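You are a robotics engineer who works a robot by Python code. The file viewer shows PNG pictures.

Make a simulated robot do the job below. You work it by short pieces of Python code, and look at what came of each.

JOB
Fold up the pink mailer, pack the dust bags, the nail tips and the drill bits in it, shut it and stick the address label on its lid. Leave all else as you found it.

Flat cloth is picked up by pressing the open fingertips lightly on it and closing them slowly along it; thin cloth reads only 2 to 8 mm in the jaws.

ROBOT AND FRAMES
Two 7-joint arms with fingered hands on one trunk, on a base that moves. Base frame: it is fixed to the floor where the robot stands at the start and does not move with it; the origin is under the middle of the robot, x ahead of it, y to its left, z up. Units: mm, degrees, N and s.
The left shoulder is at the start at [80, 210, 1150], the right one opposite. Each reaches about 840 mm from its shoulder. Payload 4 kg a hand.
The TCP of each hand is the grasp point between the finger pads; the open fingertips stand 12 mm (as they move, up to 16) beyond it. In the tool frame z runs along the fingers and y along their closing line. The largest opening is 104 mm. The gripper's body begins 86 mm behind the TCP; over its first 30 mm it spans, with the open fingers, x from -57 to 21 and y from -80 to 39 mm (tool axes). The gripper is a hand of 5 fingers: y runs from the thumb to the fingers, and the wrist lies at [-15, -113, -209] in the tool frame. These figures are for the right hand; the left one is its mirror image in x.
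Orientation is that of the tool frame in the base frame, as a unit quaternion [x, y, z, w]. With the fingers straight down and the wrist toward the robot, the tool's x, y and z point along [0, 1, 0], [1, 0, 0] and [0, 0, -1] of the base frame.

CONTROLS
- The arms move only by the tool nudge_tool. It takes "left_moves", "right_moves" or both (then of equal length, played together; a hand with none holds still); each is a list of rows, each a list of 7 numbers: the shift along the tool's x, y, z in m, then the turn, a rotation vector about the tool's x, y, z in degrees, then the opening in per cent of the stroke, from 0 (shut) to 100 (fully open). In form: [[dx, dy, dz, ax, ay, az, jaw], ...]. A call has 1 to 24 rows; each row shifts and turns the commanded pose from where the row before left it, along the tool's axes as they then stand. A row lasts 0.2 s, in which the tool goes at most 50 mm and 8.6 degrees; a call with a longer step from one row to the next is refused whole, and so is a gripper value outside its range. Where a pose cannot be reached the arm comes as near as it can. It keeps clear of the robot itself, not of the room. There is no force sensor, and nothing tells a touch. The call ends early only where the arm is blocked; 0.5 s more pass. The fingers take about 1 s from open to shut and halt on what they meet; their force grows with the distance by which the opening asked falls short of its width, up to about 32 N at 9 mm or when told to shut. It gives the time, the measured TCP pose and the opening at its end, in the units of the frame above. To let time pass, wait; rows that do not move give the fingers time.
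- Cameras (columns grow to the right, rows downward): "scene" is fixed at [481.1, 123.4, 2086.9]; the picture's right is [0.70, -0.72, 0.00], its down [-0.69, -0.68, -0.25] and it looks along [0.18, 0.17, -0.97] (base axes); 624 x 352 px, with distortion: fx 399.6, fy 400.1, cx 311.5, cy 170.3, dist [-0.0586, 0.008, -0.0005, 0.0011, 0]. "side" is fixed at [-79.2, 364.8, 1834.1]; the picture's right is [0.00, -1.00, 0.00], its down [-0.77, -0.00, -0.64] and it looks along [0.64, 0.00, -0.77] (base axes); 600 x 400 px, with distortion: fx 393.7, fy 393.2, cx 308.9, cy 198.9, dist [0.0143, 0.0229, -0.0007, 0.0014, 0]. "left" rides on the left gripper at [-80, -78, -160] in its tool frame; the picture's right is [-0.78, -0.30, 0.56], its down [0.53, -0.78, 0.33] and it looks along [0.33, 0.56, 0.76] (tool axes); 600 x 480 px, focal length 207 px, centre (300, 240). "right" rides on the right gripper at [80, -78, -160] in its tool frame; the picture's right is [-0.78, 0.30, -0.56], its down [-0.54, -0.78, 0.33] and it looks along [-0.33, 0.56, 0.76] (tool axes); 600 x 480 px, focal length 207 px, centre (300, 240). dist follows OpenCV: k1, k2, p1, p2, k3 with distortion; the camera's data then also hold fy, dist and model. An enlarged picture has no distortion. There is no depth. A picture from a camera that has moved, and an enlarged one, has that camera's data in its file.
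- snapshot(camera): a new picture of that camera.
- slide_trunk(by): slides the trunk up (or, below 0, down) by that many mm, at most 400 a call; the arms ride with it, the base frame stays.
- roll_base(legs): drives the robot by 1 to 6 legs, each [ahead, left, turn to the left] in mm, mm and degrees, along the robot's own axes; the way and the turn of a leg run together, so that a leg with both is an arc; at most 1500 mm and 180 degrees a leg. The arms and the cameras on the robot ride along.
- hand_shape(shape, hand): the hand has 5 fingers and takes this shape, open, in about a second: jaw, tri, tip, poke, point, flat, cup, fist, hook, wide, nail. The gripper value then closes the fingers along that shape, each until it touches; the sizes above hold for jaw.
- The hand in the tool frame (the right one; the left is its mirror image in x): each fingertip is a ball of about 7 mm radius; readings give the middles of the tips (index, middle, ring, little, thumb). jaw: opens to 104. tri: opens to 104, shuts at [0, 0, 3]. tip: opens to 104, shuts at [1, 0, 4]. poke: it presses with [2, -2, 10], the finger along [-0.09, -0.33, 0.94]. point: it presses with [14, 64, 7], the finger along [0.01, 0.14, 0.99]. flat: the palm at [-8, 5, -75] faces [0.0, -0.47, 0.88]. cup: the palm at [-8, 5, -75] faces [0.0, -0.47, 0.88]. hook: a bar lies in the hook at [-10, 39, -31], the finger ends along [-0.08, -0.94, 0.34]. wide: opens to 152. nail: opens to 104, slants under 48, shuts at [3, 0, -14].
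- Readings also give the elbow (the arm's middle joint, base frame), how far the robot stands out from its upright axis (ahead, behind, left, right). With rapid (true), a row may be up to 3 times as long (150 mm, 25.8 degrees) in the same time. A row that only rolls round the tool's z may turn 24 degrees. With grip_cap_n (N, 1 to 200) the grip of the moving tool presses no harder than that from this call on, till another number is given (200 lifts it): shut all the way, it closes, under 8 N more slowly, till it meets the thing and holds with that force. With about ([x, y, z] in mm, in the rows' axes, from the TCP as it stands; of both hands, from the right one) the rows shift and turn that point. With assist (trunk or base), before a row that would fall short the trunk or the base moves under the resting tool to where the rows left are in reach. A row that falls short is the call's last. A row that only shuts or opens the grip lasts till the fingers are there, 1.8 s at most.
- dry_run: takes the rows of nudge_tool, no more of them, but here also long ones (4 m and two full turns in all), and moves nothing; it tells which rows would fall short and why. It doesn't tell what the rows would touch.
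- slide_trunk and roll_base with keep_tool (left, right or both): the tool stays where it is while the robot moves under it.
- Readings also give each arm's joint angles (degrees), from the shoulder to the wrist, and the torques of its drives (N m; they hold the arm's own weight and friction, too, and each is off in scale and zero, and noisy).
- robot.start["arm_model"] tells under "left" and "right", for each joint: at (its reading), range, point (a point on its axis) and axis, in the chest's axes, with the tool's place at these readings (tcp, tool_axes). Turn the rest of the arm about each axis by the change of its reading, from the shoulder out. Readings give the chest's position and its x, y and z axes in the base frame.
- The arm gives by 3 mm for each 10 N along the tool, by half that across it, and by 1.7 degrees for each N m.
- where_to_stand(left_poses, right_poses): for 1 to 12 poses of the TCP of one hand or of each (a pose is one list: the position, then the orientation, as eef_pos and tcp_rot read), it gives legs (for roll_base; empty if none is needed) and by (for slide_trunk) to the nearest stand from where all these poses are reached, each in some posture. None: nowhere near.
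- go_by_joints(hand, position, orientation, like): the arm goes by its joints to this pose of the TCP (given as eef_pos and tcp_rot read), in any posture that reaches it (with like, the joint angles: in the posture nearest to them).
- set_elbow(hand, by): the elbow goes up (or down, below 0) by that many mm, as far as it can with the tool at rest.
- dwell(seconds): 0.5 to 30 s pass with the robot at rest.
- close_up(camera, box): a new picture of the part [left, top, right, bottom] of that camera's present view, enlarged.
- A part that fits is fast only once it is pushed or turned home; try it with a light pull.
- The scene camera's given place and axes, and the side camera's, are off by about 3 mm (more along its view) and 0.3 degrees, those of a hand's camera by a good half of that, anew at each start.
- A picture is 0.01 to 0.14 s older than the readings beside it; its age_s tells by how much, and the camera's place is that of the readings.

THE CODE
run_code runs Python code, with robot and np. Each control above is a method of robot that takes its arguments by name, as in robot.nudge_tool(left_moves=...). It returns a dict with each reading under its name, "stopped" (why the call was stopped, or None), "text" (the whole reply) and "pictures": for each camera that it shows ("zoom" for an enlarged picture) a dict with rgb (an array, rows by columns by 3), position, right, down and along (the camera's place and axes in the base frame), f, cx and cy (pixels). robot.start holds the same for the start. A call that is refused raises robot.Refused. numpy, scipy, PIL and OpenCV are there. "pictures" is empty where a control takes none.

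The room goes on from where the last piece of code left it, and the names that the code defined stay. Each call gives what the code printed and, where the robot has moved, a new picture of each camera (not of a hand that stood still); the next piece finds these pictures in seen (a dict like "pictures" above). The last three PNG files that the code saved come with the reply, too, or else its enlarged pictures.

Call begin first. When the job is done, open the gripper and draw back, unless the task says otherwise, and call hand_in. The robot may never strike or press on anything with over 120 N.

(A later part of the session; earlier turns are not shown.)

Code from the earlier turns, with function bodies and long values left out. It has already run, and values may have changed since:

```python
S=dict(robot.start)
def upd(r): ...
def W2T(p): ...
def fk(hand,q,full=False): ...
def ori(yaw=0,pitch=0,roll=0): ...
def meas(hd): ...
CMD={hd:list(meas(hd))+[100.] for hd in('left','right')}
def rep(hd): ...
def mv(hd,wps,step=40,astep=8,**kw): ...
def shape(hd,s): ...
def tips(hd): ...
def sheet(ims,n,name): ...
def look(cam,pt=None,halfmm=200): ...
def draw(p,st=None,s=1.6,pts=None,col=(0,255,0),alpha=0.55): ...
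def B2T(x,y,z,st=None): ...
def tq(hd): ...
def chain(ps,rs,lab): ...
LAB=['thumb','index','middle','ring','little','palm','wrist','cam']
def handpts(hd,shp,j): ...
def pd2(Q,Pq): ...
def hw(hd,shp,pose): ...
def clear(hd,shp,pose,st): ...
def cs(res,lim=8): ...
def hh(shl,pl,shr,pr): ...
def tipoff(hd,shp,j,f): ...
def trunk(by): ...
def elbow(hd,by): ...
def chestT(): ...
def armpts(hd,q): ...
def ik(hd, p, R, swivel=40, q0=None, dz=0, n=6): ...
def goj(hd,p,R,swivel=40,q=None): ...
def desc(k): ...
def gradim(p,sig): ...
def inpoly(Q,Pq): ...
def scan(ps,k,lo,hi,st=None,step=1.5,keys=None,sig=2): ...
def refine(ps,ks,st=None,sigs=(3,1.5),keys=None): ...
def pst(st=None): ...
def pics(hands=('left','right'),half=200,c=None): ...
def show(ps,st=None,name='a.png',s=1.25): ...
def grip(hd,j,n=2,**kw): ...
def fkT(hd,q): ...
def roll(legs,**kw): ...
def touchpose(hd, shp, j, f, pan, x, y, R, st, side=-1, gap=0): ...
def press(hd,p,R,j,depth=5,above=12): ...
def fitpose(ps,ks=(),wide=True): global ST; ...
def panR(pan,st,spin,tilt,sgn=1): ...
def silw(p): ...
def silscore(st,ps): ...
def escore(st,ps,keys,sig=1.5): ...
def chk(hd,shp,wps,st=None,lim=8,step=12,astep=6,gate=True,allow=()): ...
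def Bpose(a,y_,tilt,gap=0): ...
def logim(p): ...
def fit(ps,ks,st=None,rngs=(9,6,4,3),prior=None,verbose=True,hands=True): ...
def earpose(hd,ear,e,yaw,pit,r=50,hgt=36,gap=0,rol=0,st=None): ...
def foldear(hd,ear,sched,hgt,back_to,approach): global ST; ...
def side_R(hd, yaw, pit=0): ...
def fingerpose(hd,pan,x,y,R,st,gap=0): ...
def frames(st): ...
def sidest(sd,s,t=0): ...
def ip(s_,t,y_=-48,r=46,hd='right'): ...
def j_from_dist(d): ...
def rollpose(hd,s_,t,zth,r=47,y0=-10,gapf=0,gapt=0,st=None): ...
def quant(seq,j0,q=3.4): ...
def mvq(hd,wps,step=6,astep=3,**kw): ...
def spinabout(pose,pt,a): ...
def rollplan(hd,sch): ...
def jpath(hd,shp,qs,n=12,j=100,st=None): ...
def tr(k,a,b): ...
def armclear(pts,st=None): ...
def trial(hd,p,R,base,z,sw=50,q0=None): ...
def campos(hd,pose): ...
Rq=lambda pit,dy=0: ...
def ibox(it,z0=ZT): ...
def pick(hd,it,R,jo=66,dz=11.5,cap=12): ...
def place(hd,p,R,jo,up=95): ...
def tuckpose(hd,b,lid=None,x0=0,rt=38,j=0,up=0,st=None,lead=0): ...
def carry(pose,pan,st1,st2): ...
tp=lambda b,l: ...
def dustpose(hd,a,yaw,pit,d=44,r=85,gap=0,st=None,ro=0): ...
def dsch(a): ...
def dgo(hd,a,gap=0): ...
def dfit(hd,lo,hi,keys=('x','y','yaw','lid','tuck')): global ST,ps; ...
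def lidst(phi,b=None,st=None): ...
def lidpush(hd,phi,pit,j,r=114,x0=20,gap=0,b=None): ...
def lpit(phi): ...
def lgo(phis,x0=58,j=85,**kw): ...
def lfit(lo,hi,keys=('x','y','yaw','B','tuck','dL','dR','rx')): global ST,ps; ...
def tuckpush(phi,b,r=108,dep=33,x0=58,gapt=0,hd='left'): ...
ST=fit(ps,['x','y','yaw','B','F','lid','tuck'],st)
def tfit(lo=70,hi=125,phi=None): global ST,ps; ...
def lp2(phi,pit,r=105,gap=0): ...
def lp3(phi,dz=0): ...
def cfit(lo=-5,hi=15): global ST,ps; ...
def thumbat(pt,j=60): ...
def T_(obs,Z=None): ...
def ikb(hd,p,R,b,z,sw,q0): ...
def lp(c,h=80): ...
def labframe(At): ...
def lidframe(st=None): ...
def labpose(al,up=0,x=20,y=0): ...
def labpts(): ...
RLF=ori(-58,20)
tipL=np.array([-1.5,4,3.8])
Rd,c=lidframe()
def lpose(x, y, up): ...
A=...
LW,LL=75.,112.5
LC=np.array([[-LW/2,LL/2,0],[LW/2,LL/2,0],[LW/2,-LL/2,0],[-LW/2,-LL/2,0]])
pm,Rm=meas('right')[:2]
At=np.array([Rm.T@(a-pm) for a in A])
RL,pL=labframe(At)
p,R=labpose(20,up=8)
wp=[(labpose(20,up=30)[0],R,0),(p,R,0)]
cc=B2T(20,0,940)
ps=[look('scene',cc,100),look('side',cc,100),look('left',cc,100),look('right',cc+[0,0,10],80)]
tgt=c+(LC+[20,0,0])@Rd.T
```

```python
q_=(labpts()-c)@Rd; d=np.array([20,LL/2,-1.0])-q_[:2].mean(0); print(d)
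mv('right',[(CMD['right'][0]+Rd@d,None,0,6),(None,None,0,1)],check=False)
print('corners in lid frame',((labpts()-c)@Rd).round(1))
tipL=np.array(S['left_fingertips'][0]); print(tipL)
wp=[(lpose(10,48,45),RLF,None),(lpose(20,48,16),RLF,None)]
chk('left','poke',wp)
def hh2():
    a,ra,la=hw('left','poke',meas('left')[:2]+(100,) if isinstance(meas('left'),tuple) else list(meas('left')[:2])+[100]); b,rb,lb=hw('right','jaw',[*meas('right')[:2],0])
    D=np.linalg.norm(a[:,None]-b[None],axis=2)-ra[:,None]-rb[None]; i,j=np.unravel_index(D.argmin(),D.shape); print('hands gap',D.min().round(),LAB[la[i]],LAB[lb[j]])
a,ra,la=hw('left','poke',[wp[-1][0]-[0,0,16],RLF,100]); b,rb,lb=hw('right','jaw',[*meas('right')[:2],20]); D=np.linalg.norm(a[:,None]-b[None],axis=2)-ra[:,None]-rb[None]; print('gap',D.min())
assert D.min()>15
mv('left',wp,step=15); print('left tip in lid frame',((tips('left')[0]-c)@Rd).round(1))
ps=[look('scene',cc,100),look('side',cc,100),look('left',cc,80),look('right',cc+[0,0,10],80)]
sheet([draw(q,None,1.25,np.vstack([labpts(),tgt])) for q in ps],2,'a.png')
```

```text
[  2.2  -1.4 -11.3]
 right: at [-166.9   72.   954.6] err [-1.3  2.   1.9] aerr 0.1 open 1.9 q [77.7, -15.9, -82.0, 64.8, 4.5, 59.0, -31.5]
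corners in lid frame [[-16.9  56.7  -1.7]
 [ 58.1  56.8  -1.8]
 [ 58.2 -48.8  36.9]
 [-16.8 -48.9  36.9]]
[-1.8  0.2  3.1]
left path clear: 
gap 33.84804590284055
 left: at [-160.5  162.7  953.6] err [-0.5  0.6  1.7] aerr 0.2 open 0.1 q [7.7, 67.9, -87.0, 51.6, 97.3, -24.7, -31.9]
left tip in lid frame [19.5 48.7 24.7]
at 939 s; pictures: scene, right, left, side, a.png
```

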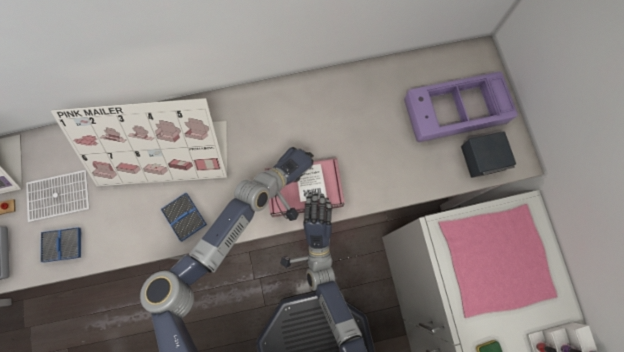

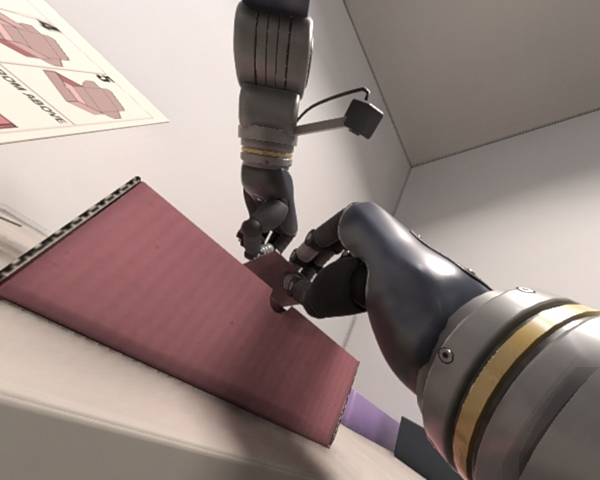

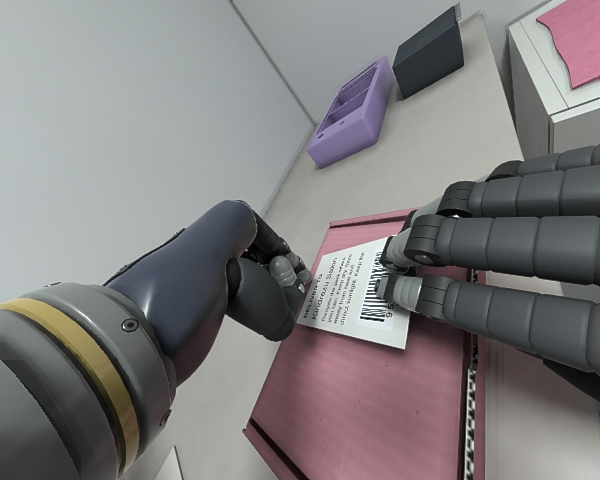

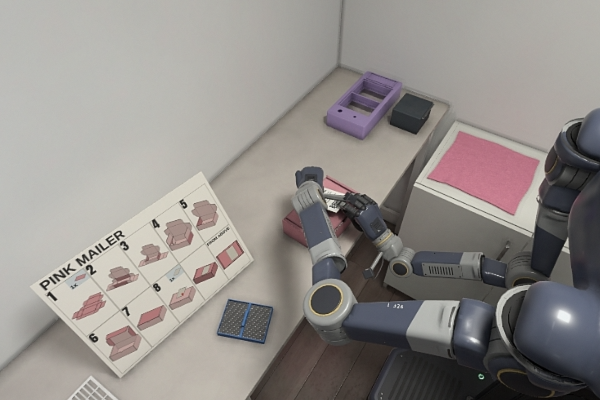

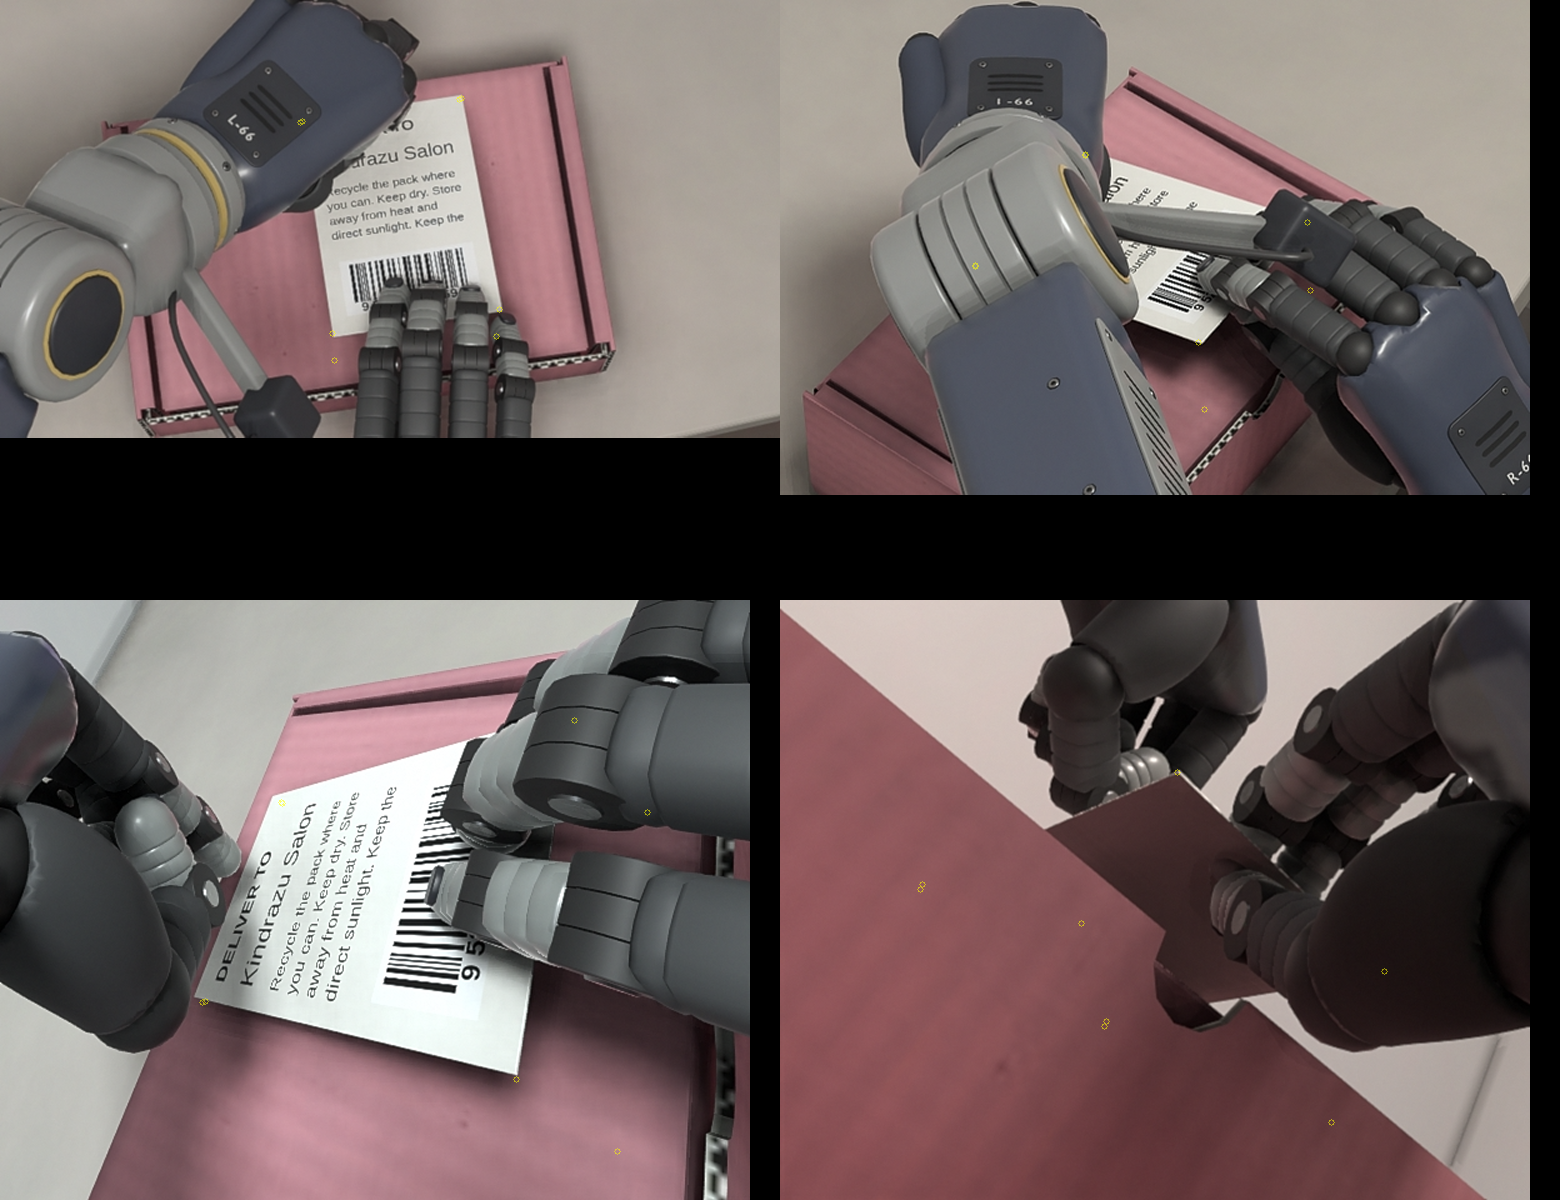

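```python
tl0=np.array(tq('left'))
mv('left',[(CMD['left'][0]+Rd@[0.5,-1,-12],None,None,3)],quiet=True); print(((tips('left')[0]-c)@Rd).round(1),np.array(tq('left'))-tl0,S['left_fingertips'][0])
for i in range(2):
    mv('left',[(CMD['left'][0]+[0,0,-2.7],None,None,2)]); print(((tips('left')[0]-c)@Rd).round(1),np.array(tq('left'))-tl0,S['left_fingertips'][0])
def four(h=100):
    global ps
    ps=[look('scene',cc,h),look('side',cc,h),look('left',cc,80),look('right',cc+[0,0,10],80)]
    sheet([draw(q,None,1.25,tgt) for q in ps],2,'a.png')
four()
```

```text
[21.5 48.2 12.7] [-0.5 -0.3 -0.2  0.   0.   0.  -0. ] [-1.8, 0.2, 3.1]
 left: at [-159.9  163.4  939.9] err [-0.3  1.9  2.7] aerr 0.2 open 0.1 q [7.1, 66.3, -86.9, 49.8, 99.3, -23.7, -35.3]
[20.  48.9 10.9] [-0.3 -1.1 -0.9 -0.4 -0.1 -0.3 -0. ] [-1.8, 0.2, 3.1]
 left: at [-158.9  163.9  938.2] err [0.7 2.3 3.7] aerr 0.2 open 0.1 q [6.8, 66.1, -86.4, 49.4, 99.6, -23.7, -36.1]
[21.1 48.8  9.4] [-0.3 -2.9 -2.  -1.2 -0.2 -0.8 -0.1] [-2.2, 0.0, 2.9]
at 941 s; pictures: scene, left, side, a.png
```

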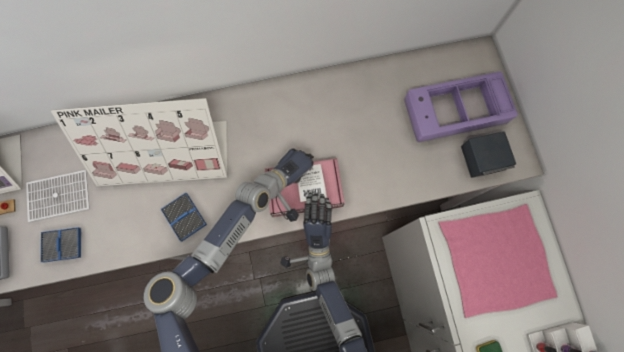

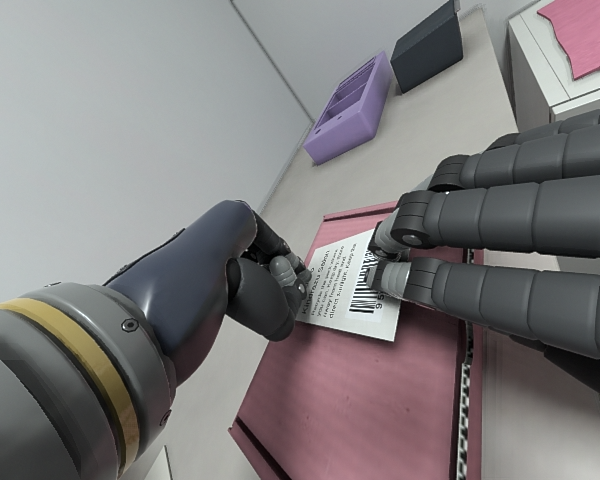

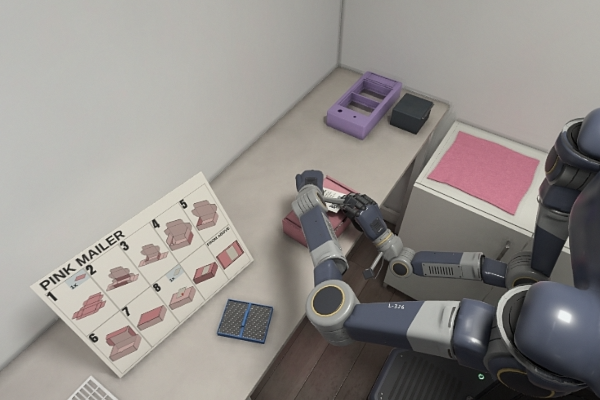

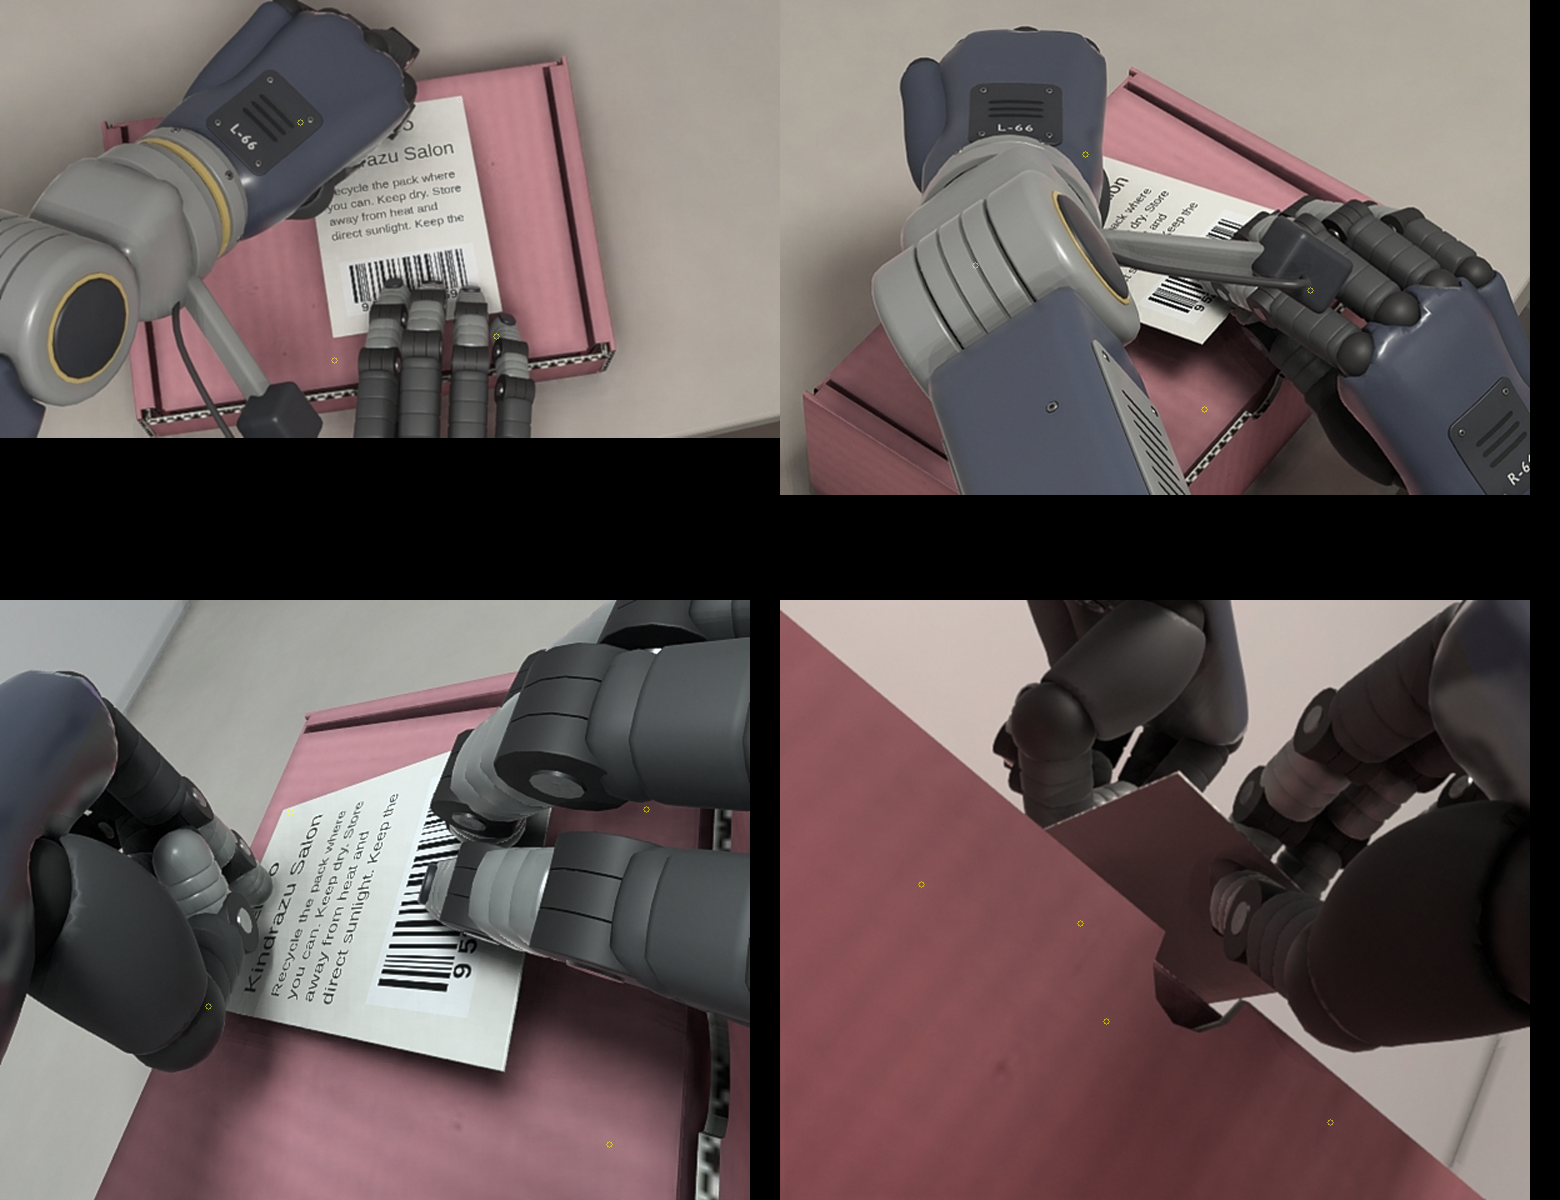

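```python
mv('left',[(CMD['left'][0]+[0,0,-1.2],None,None,1)],quiet=True)
P0=CMD['right'][0].copy(); Rr_=CMD['right'][1]
mv('right',[(P0+Rr_@[0,1,0],None,6,2),(P0+Rr_@[0,8,0],None,16,4),(None,None,16,3)],check=False)
print(S['right_fingertips'],((tips('right')-c)@Rd).round(1)); print(((tips('left')[0]-c)@Rd).round(1),np.array(tq('left'))-tl0)
print(cs(clear('right','jaw',[*meas('right')[:2],16],ST),30))
four()
```

```text
right: at [-165.8   72.   962.5] err [0.5 0.7 1.9] aerr 0.2 open 16.3 q [76.7, -16.2, -81.1, 66.5, 4.6, 57.6, -31.9]
[[5.6, 14.7, 3.0], [-10.4, 15.1, 4.0], [-28.0, 16.2, 0.5], [-41.9, 17.7, -11.5], [0.8, -17.4, 4.4]] [[ 12.3 -34.2  53.3]
 [ 28.1 -35.6  55.7]
 [ 44.6 -41.4  59.9]
 [ 55.9 -54.8  65.5]
 [ 20.8 -40.   22.5]]
[21.8 49.1  9.1] [-0.7 -3.3 -2.8 -0.7 -0.3 -1.  -0.1]
F:4(thumb-) lid:10(thumb-) tuck:11(thumb-)
at 944 s; pictures: scene, right, side, a.png
```

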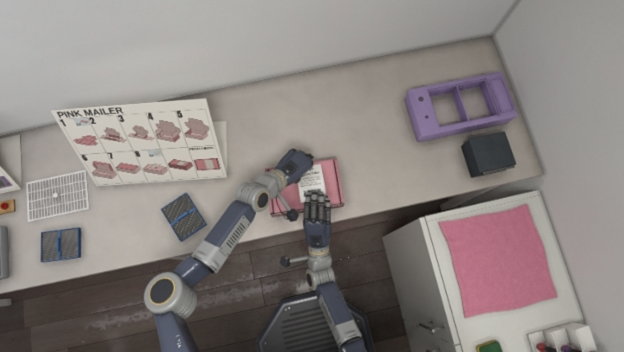

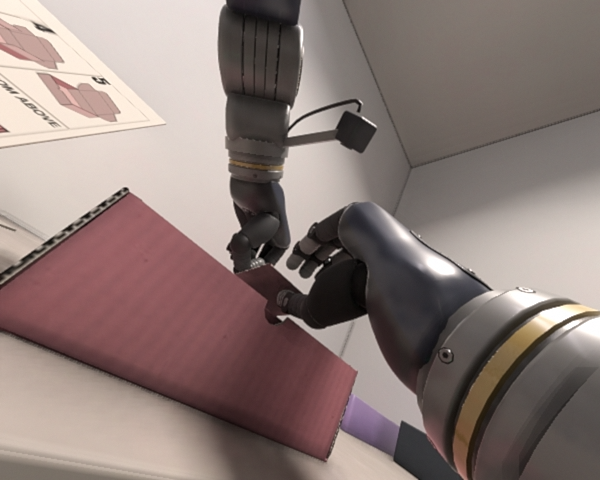

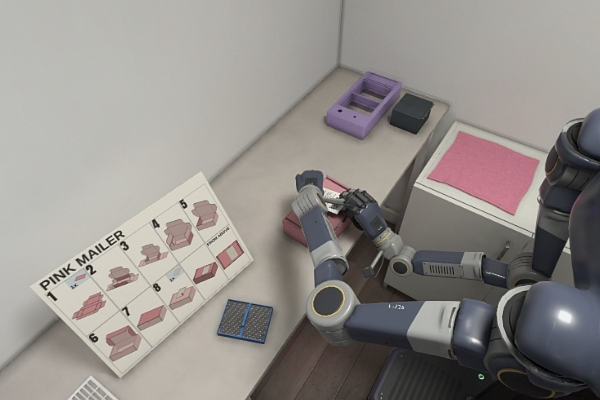

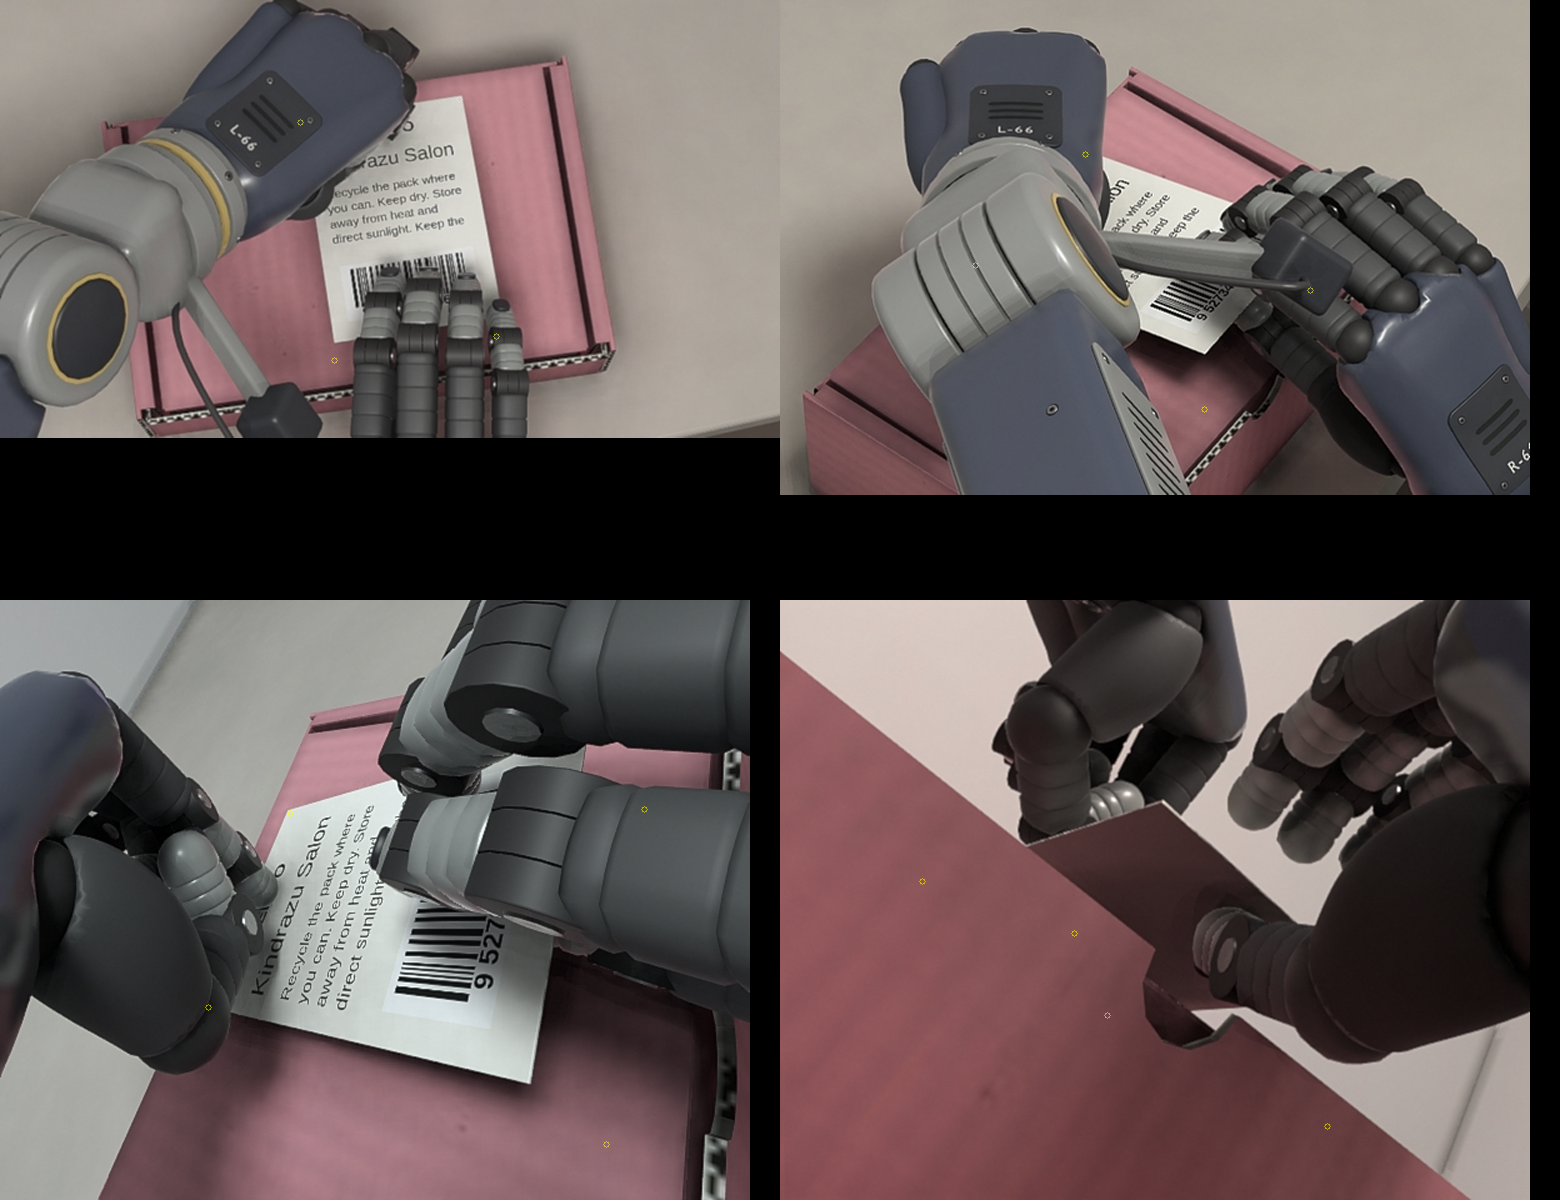

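```python
P0=CMD['right'][0].copy()
wp=[(P0+Rd@[0,-24,1],None,16,8),(P0+Rd@[0,-55,3],None,16,4)]
chk('right','jaw',wp); mv('right',wp,check=False)
print(((tips('right')-c)@Rd).round(1)); print(((tips('left')[0]-c)@Rd).round(1),np.array(tq('left'))-tl0, W2T(S['right_elbow']).round())
four()
```

```text
right path clear: F:3(thumb-)
 right: at [-171.6   15.3  963.8] err [-1.1 -1.1  2.6] aerr 0.2 open 16.9 q [52.4, -22.5, -55.6, 73.7, 0.2, 60.1, -30.1]
[[  10.8  -91.1   57.1]
 [  26.6  -92.5   59.5]
 [  43.1  -98.3   63.7]
 [  54.4 -111.8   69.2]
 [  19.4  -97.7   28.3]]
[21.5 48.1  8.2] [-0.6 -1.2 -1.2 -0.1 -0.1 -0.2 -0. ] [-150. -477. 1007.]
at 947 s; pictures: scene, right, side, a.png
```

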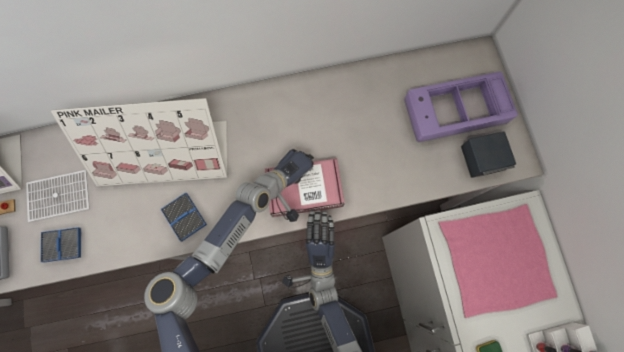

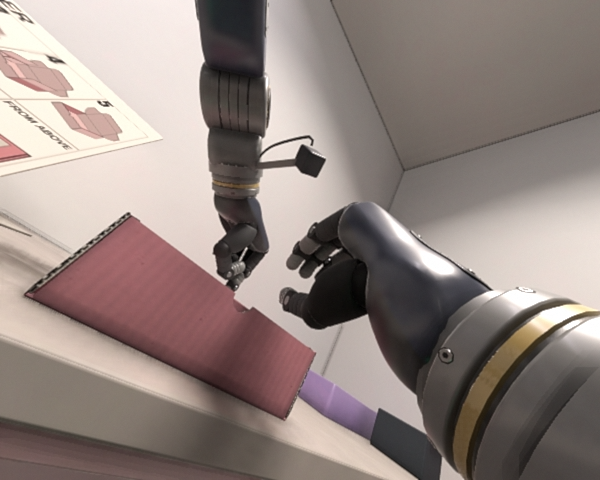

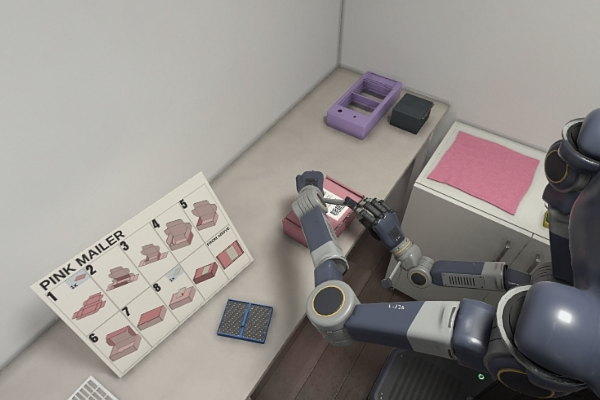

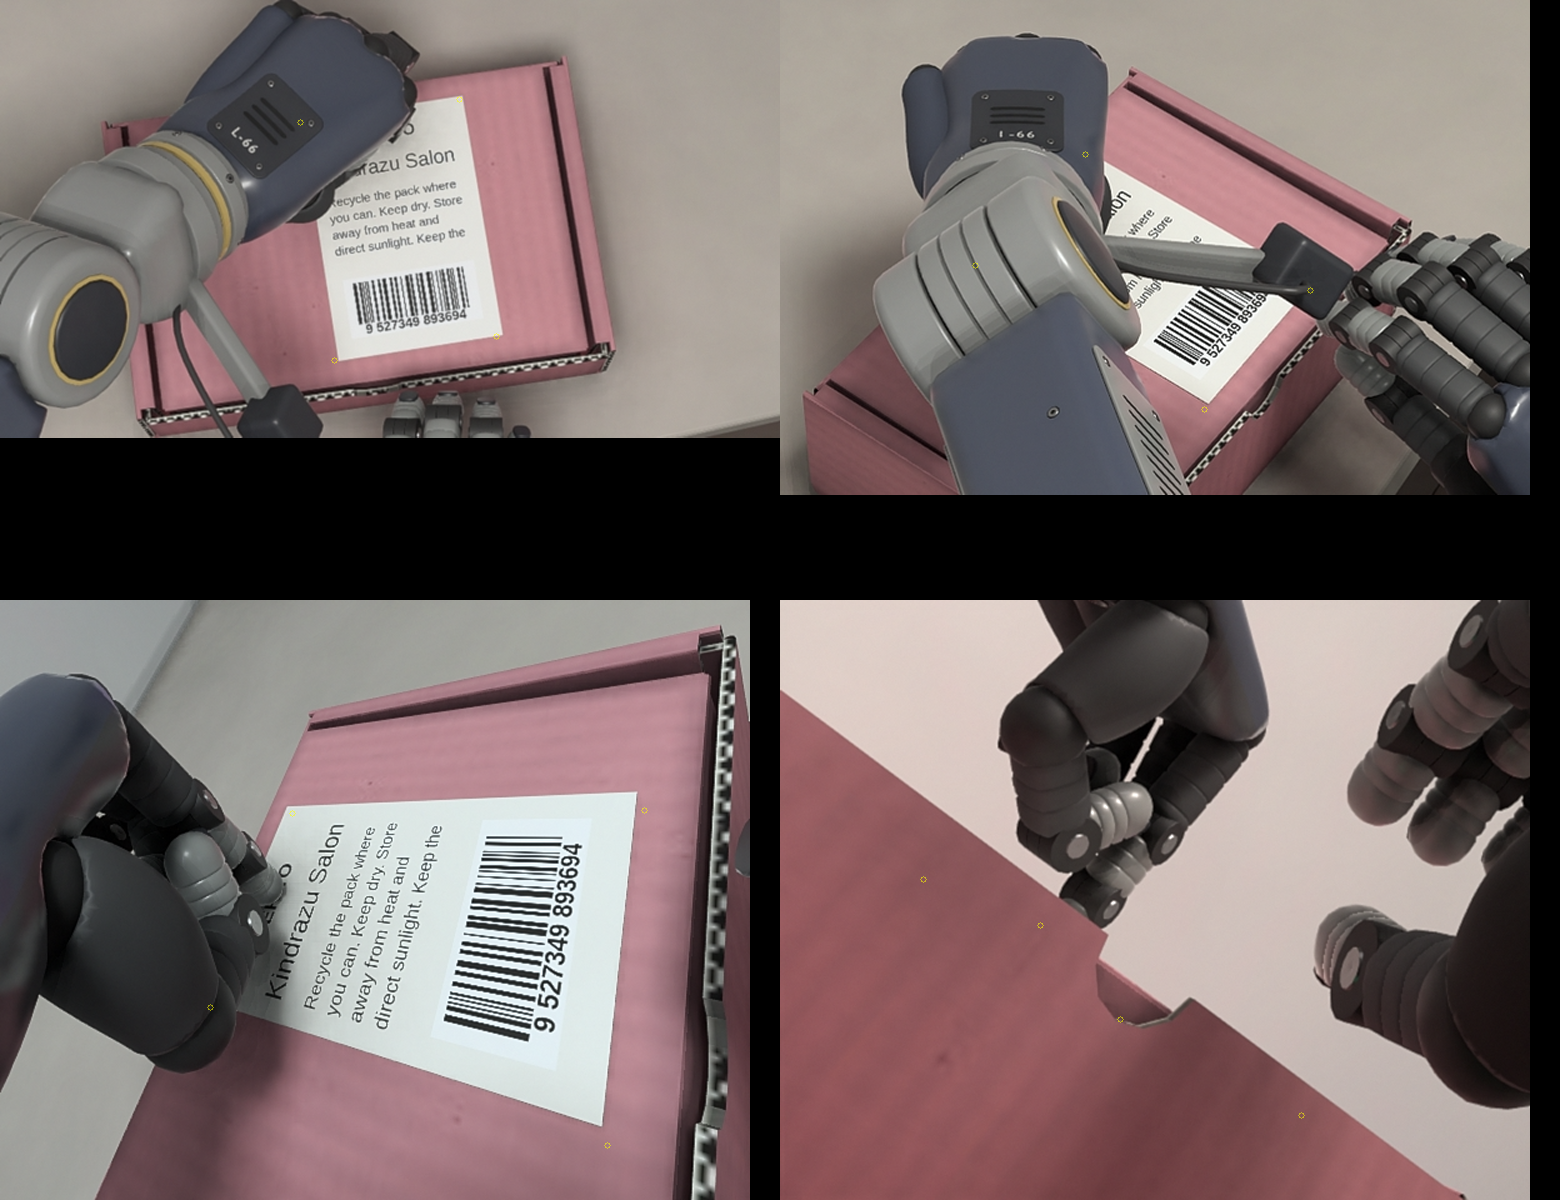

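```python
def fzest(hd,t0):
    c_,C=chestT(); p,R,ps_,ax=fk(hd,np.array(S[hd+'_joint angles'],float),True)
    j=np.array([ax[i]@np.cross(p-ps_[i],C.T@[0,0,1.]) for i in range(7)])/1000
    return float(j@(np.array(tq(hd))-t0)/(j@j))
def dab(x,y,F=10,maxd=9,hold=4,t0=None):
    if t0 is None:
        mv('left',[(lpose(x,y,12),RLF,None),(lpose(x,y,3)-[0,0,1.5],RLF,None,2)],step=25,quiet=True); t0=np.array(tq('left'))
    log=[]
    for d in np.arange(2,maxd+.1,1.5):
        mv('left',[(lpose(x,y,-d),RLF,None,1)],quiet=True,check=False); f=abs(fzest('left',t0)); log.append((float(d),round(f,1),round(float(((tips('left')[0]-c)@Rd)[2])-7,1)))
        if f>=F: break
    mv('left',[(None,None,None,hold)],quiet=True,check=False)
    print((x,y),((tips('left')[0]-c)@Rd).round(1),log)
    mv('left',[(lpose(x,y,12),RLF,None,2)],quiet=True)
wp=[(CMD['right'][0]+[30,0,50],None,40),([40,20,1040],ori(-5,60),60)]
chk('right','jaw',wp); mv('right',wp,step=25,astep=5); print(W2T(S['right_elbow']).round())
dab(21,47,t0=tl0); dab(21,0)
four()
```

```text
right path clear: 
 right: at [  42.2   19.9 1040.7] err [ 2.2 -0.1  0.7] aerr 0.3 open 61.0 q [-30.0, -25.3, 42.1, 112.4, -20.4, 5.1, 37.6]
[   1. -518. 1014.]
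(21, 47) [24.7 49.5  6.5] [(2.0, 2.3, -0.0), (3.5, 3.8, -0.1), (5.0, 5.2, -0.2), (6.5, 7.7, -0.3), (8.0, 9.2, -0.4)]
(21, 0) [21.1  0.3  8.1] [(2.0, 2.2, 1.1), (3.5, 4.9, 1.0), (5.0, 6.9, 1.6), (6.5, 7.7, 0.6), (8.0, 8.4, 0.7)]
at 960 s; pictures: scene, right, left, side, a.png
```

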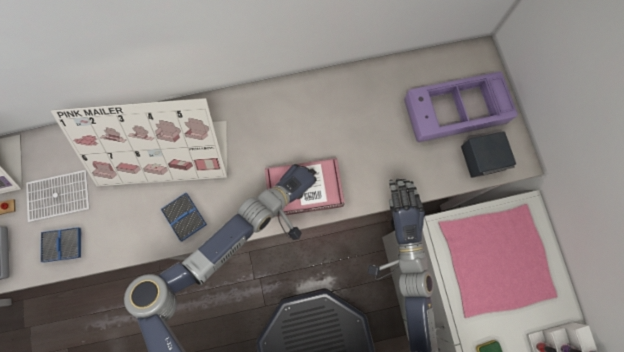

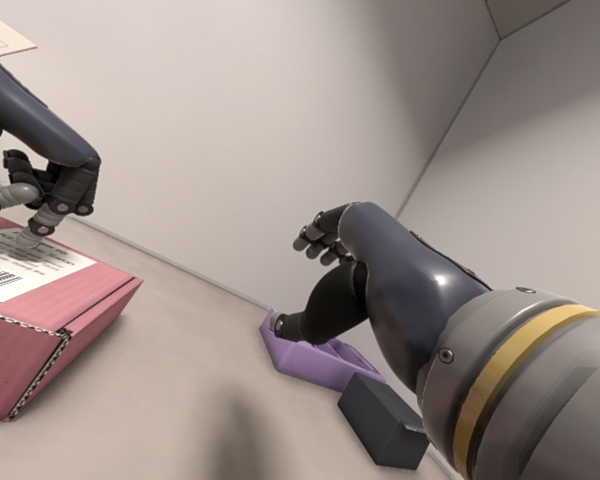

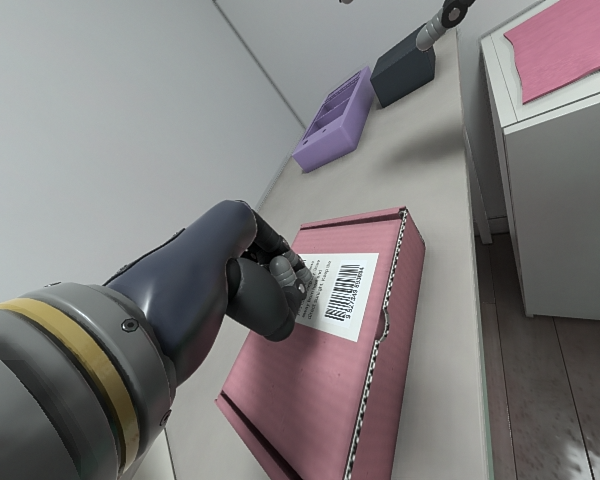

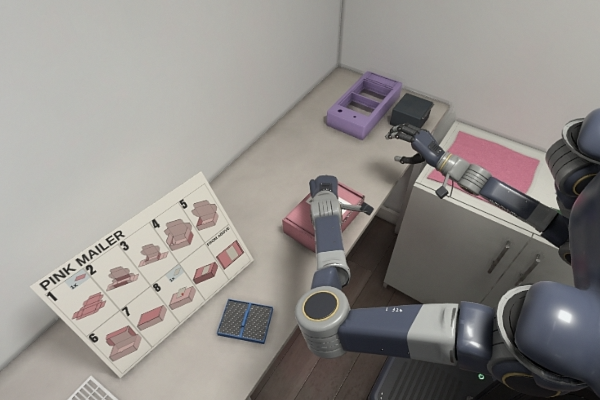

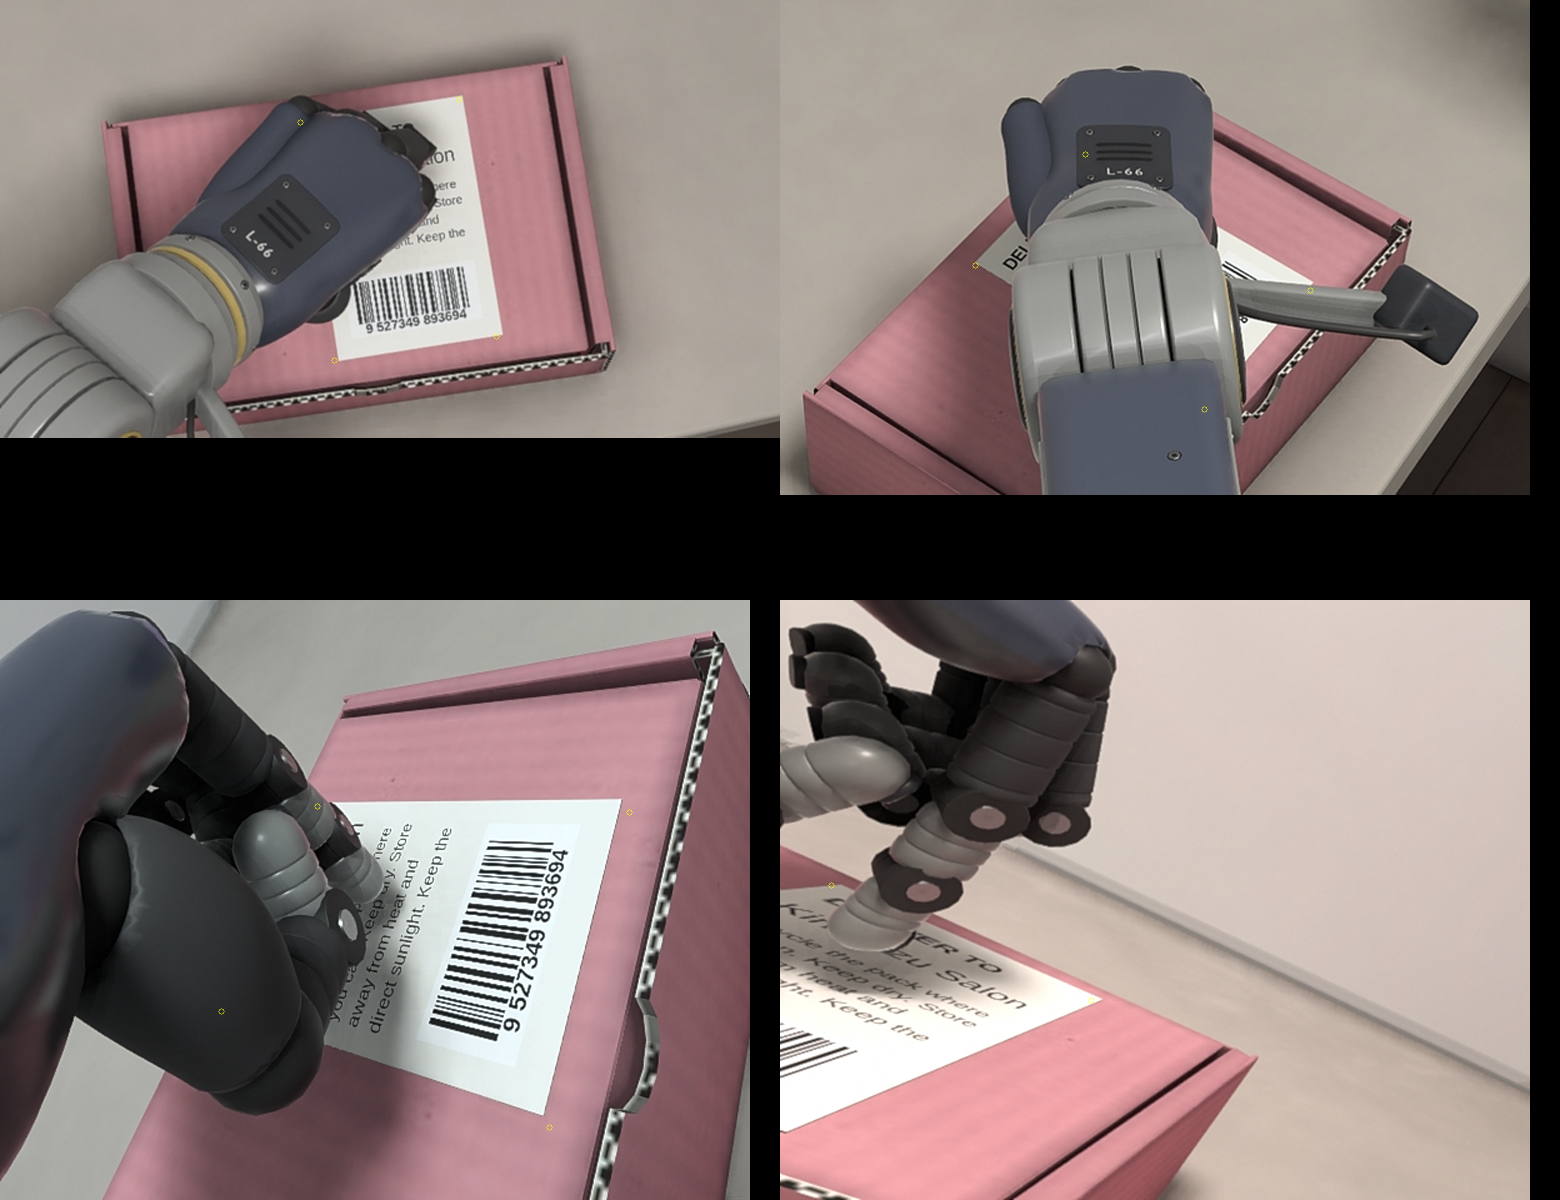

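```python
def dab(x,y,d=11,hold=3):
    mv('left',[(lpose(x,y,10),RLF,None),(lpose(x,y,1.5),RLF,None,2)],step=25,quiet=True); t0=np.array(tq('left'))
    mv('left',[(lpose(x,y,-d),RLF,None,4),(None,None,None,hold)],quiet=True,check=False)
    print((x,y),((tips('left')[0]-c)@Rd).round(1),round(fzest('left',t0),1),S['left_fingertips'][0])
    mv('left',[(lpose(x,y,10),RLF,None,3)],quiet=True)
for x,y in [(21,0),(21,-44),(-6,-44),(-6,0),(-6,45),(21,45),(47,45),(47,0),(47,-44)]: dab(x,y)
mv('left',[(lpose(20,-20,50),RLF,None),(lpose(-90,-30,90),RLF,None)],step=30)
four(110)
```

```text
(21, 0) [20.9  0.4  7.6] -12.6 [-2.1, -0.4, 3.3]
(21, -44) [ 21.1 -43.7   8.6] -13.8 [-2.1, -0.4, 3.3]
(-6, -44) [ -5.6 -43.1   7.1] -13.5 [-1.4, -0.6, 3.1]
(-6, 0) [-6.1  0.5  8.2] -14.6 [-2.5, -1.8, 2.7]
(-6, 45) [-5.4 45.7  7.5] -13.3 [-2.0, -0.4, 3.9]
(21, 45) [21.9 45.4  7.5] -13.1 [-2.4, -0.4, 3.6]
(47, 45) [48. 46.  7.] -13.7 [-1.9, -0.2, 2.8]
(47, 0) [48.2  1.   8.3] -14.6 [-1.6, 0.3, 3.2]
(47, -44) [ 47.4 -42.8   6.6] -15.5 [-2.0, -1.4, 3.0]
 left: at [-276.6   90.7 1021.6] err [-0.9  1.4 -0.9] aerr 0.3 open 0.1 q [36.5, 82.3, -102.3, 86.2, 98.9, -21.2, -19.0]
at 998 s; pictures: scene, left, side, a.png
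```

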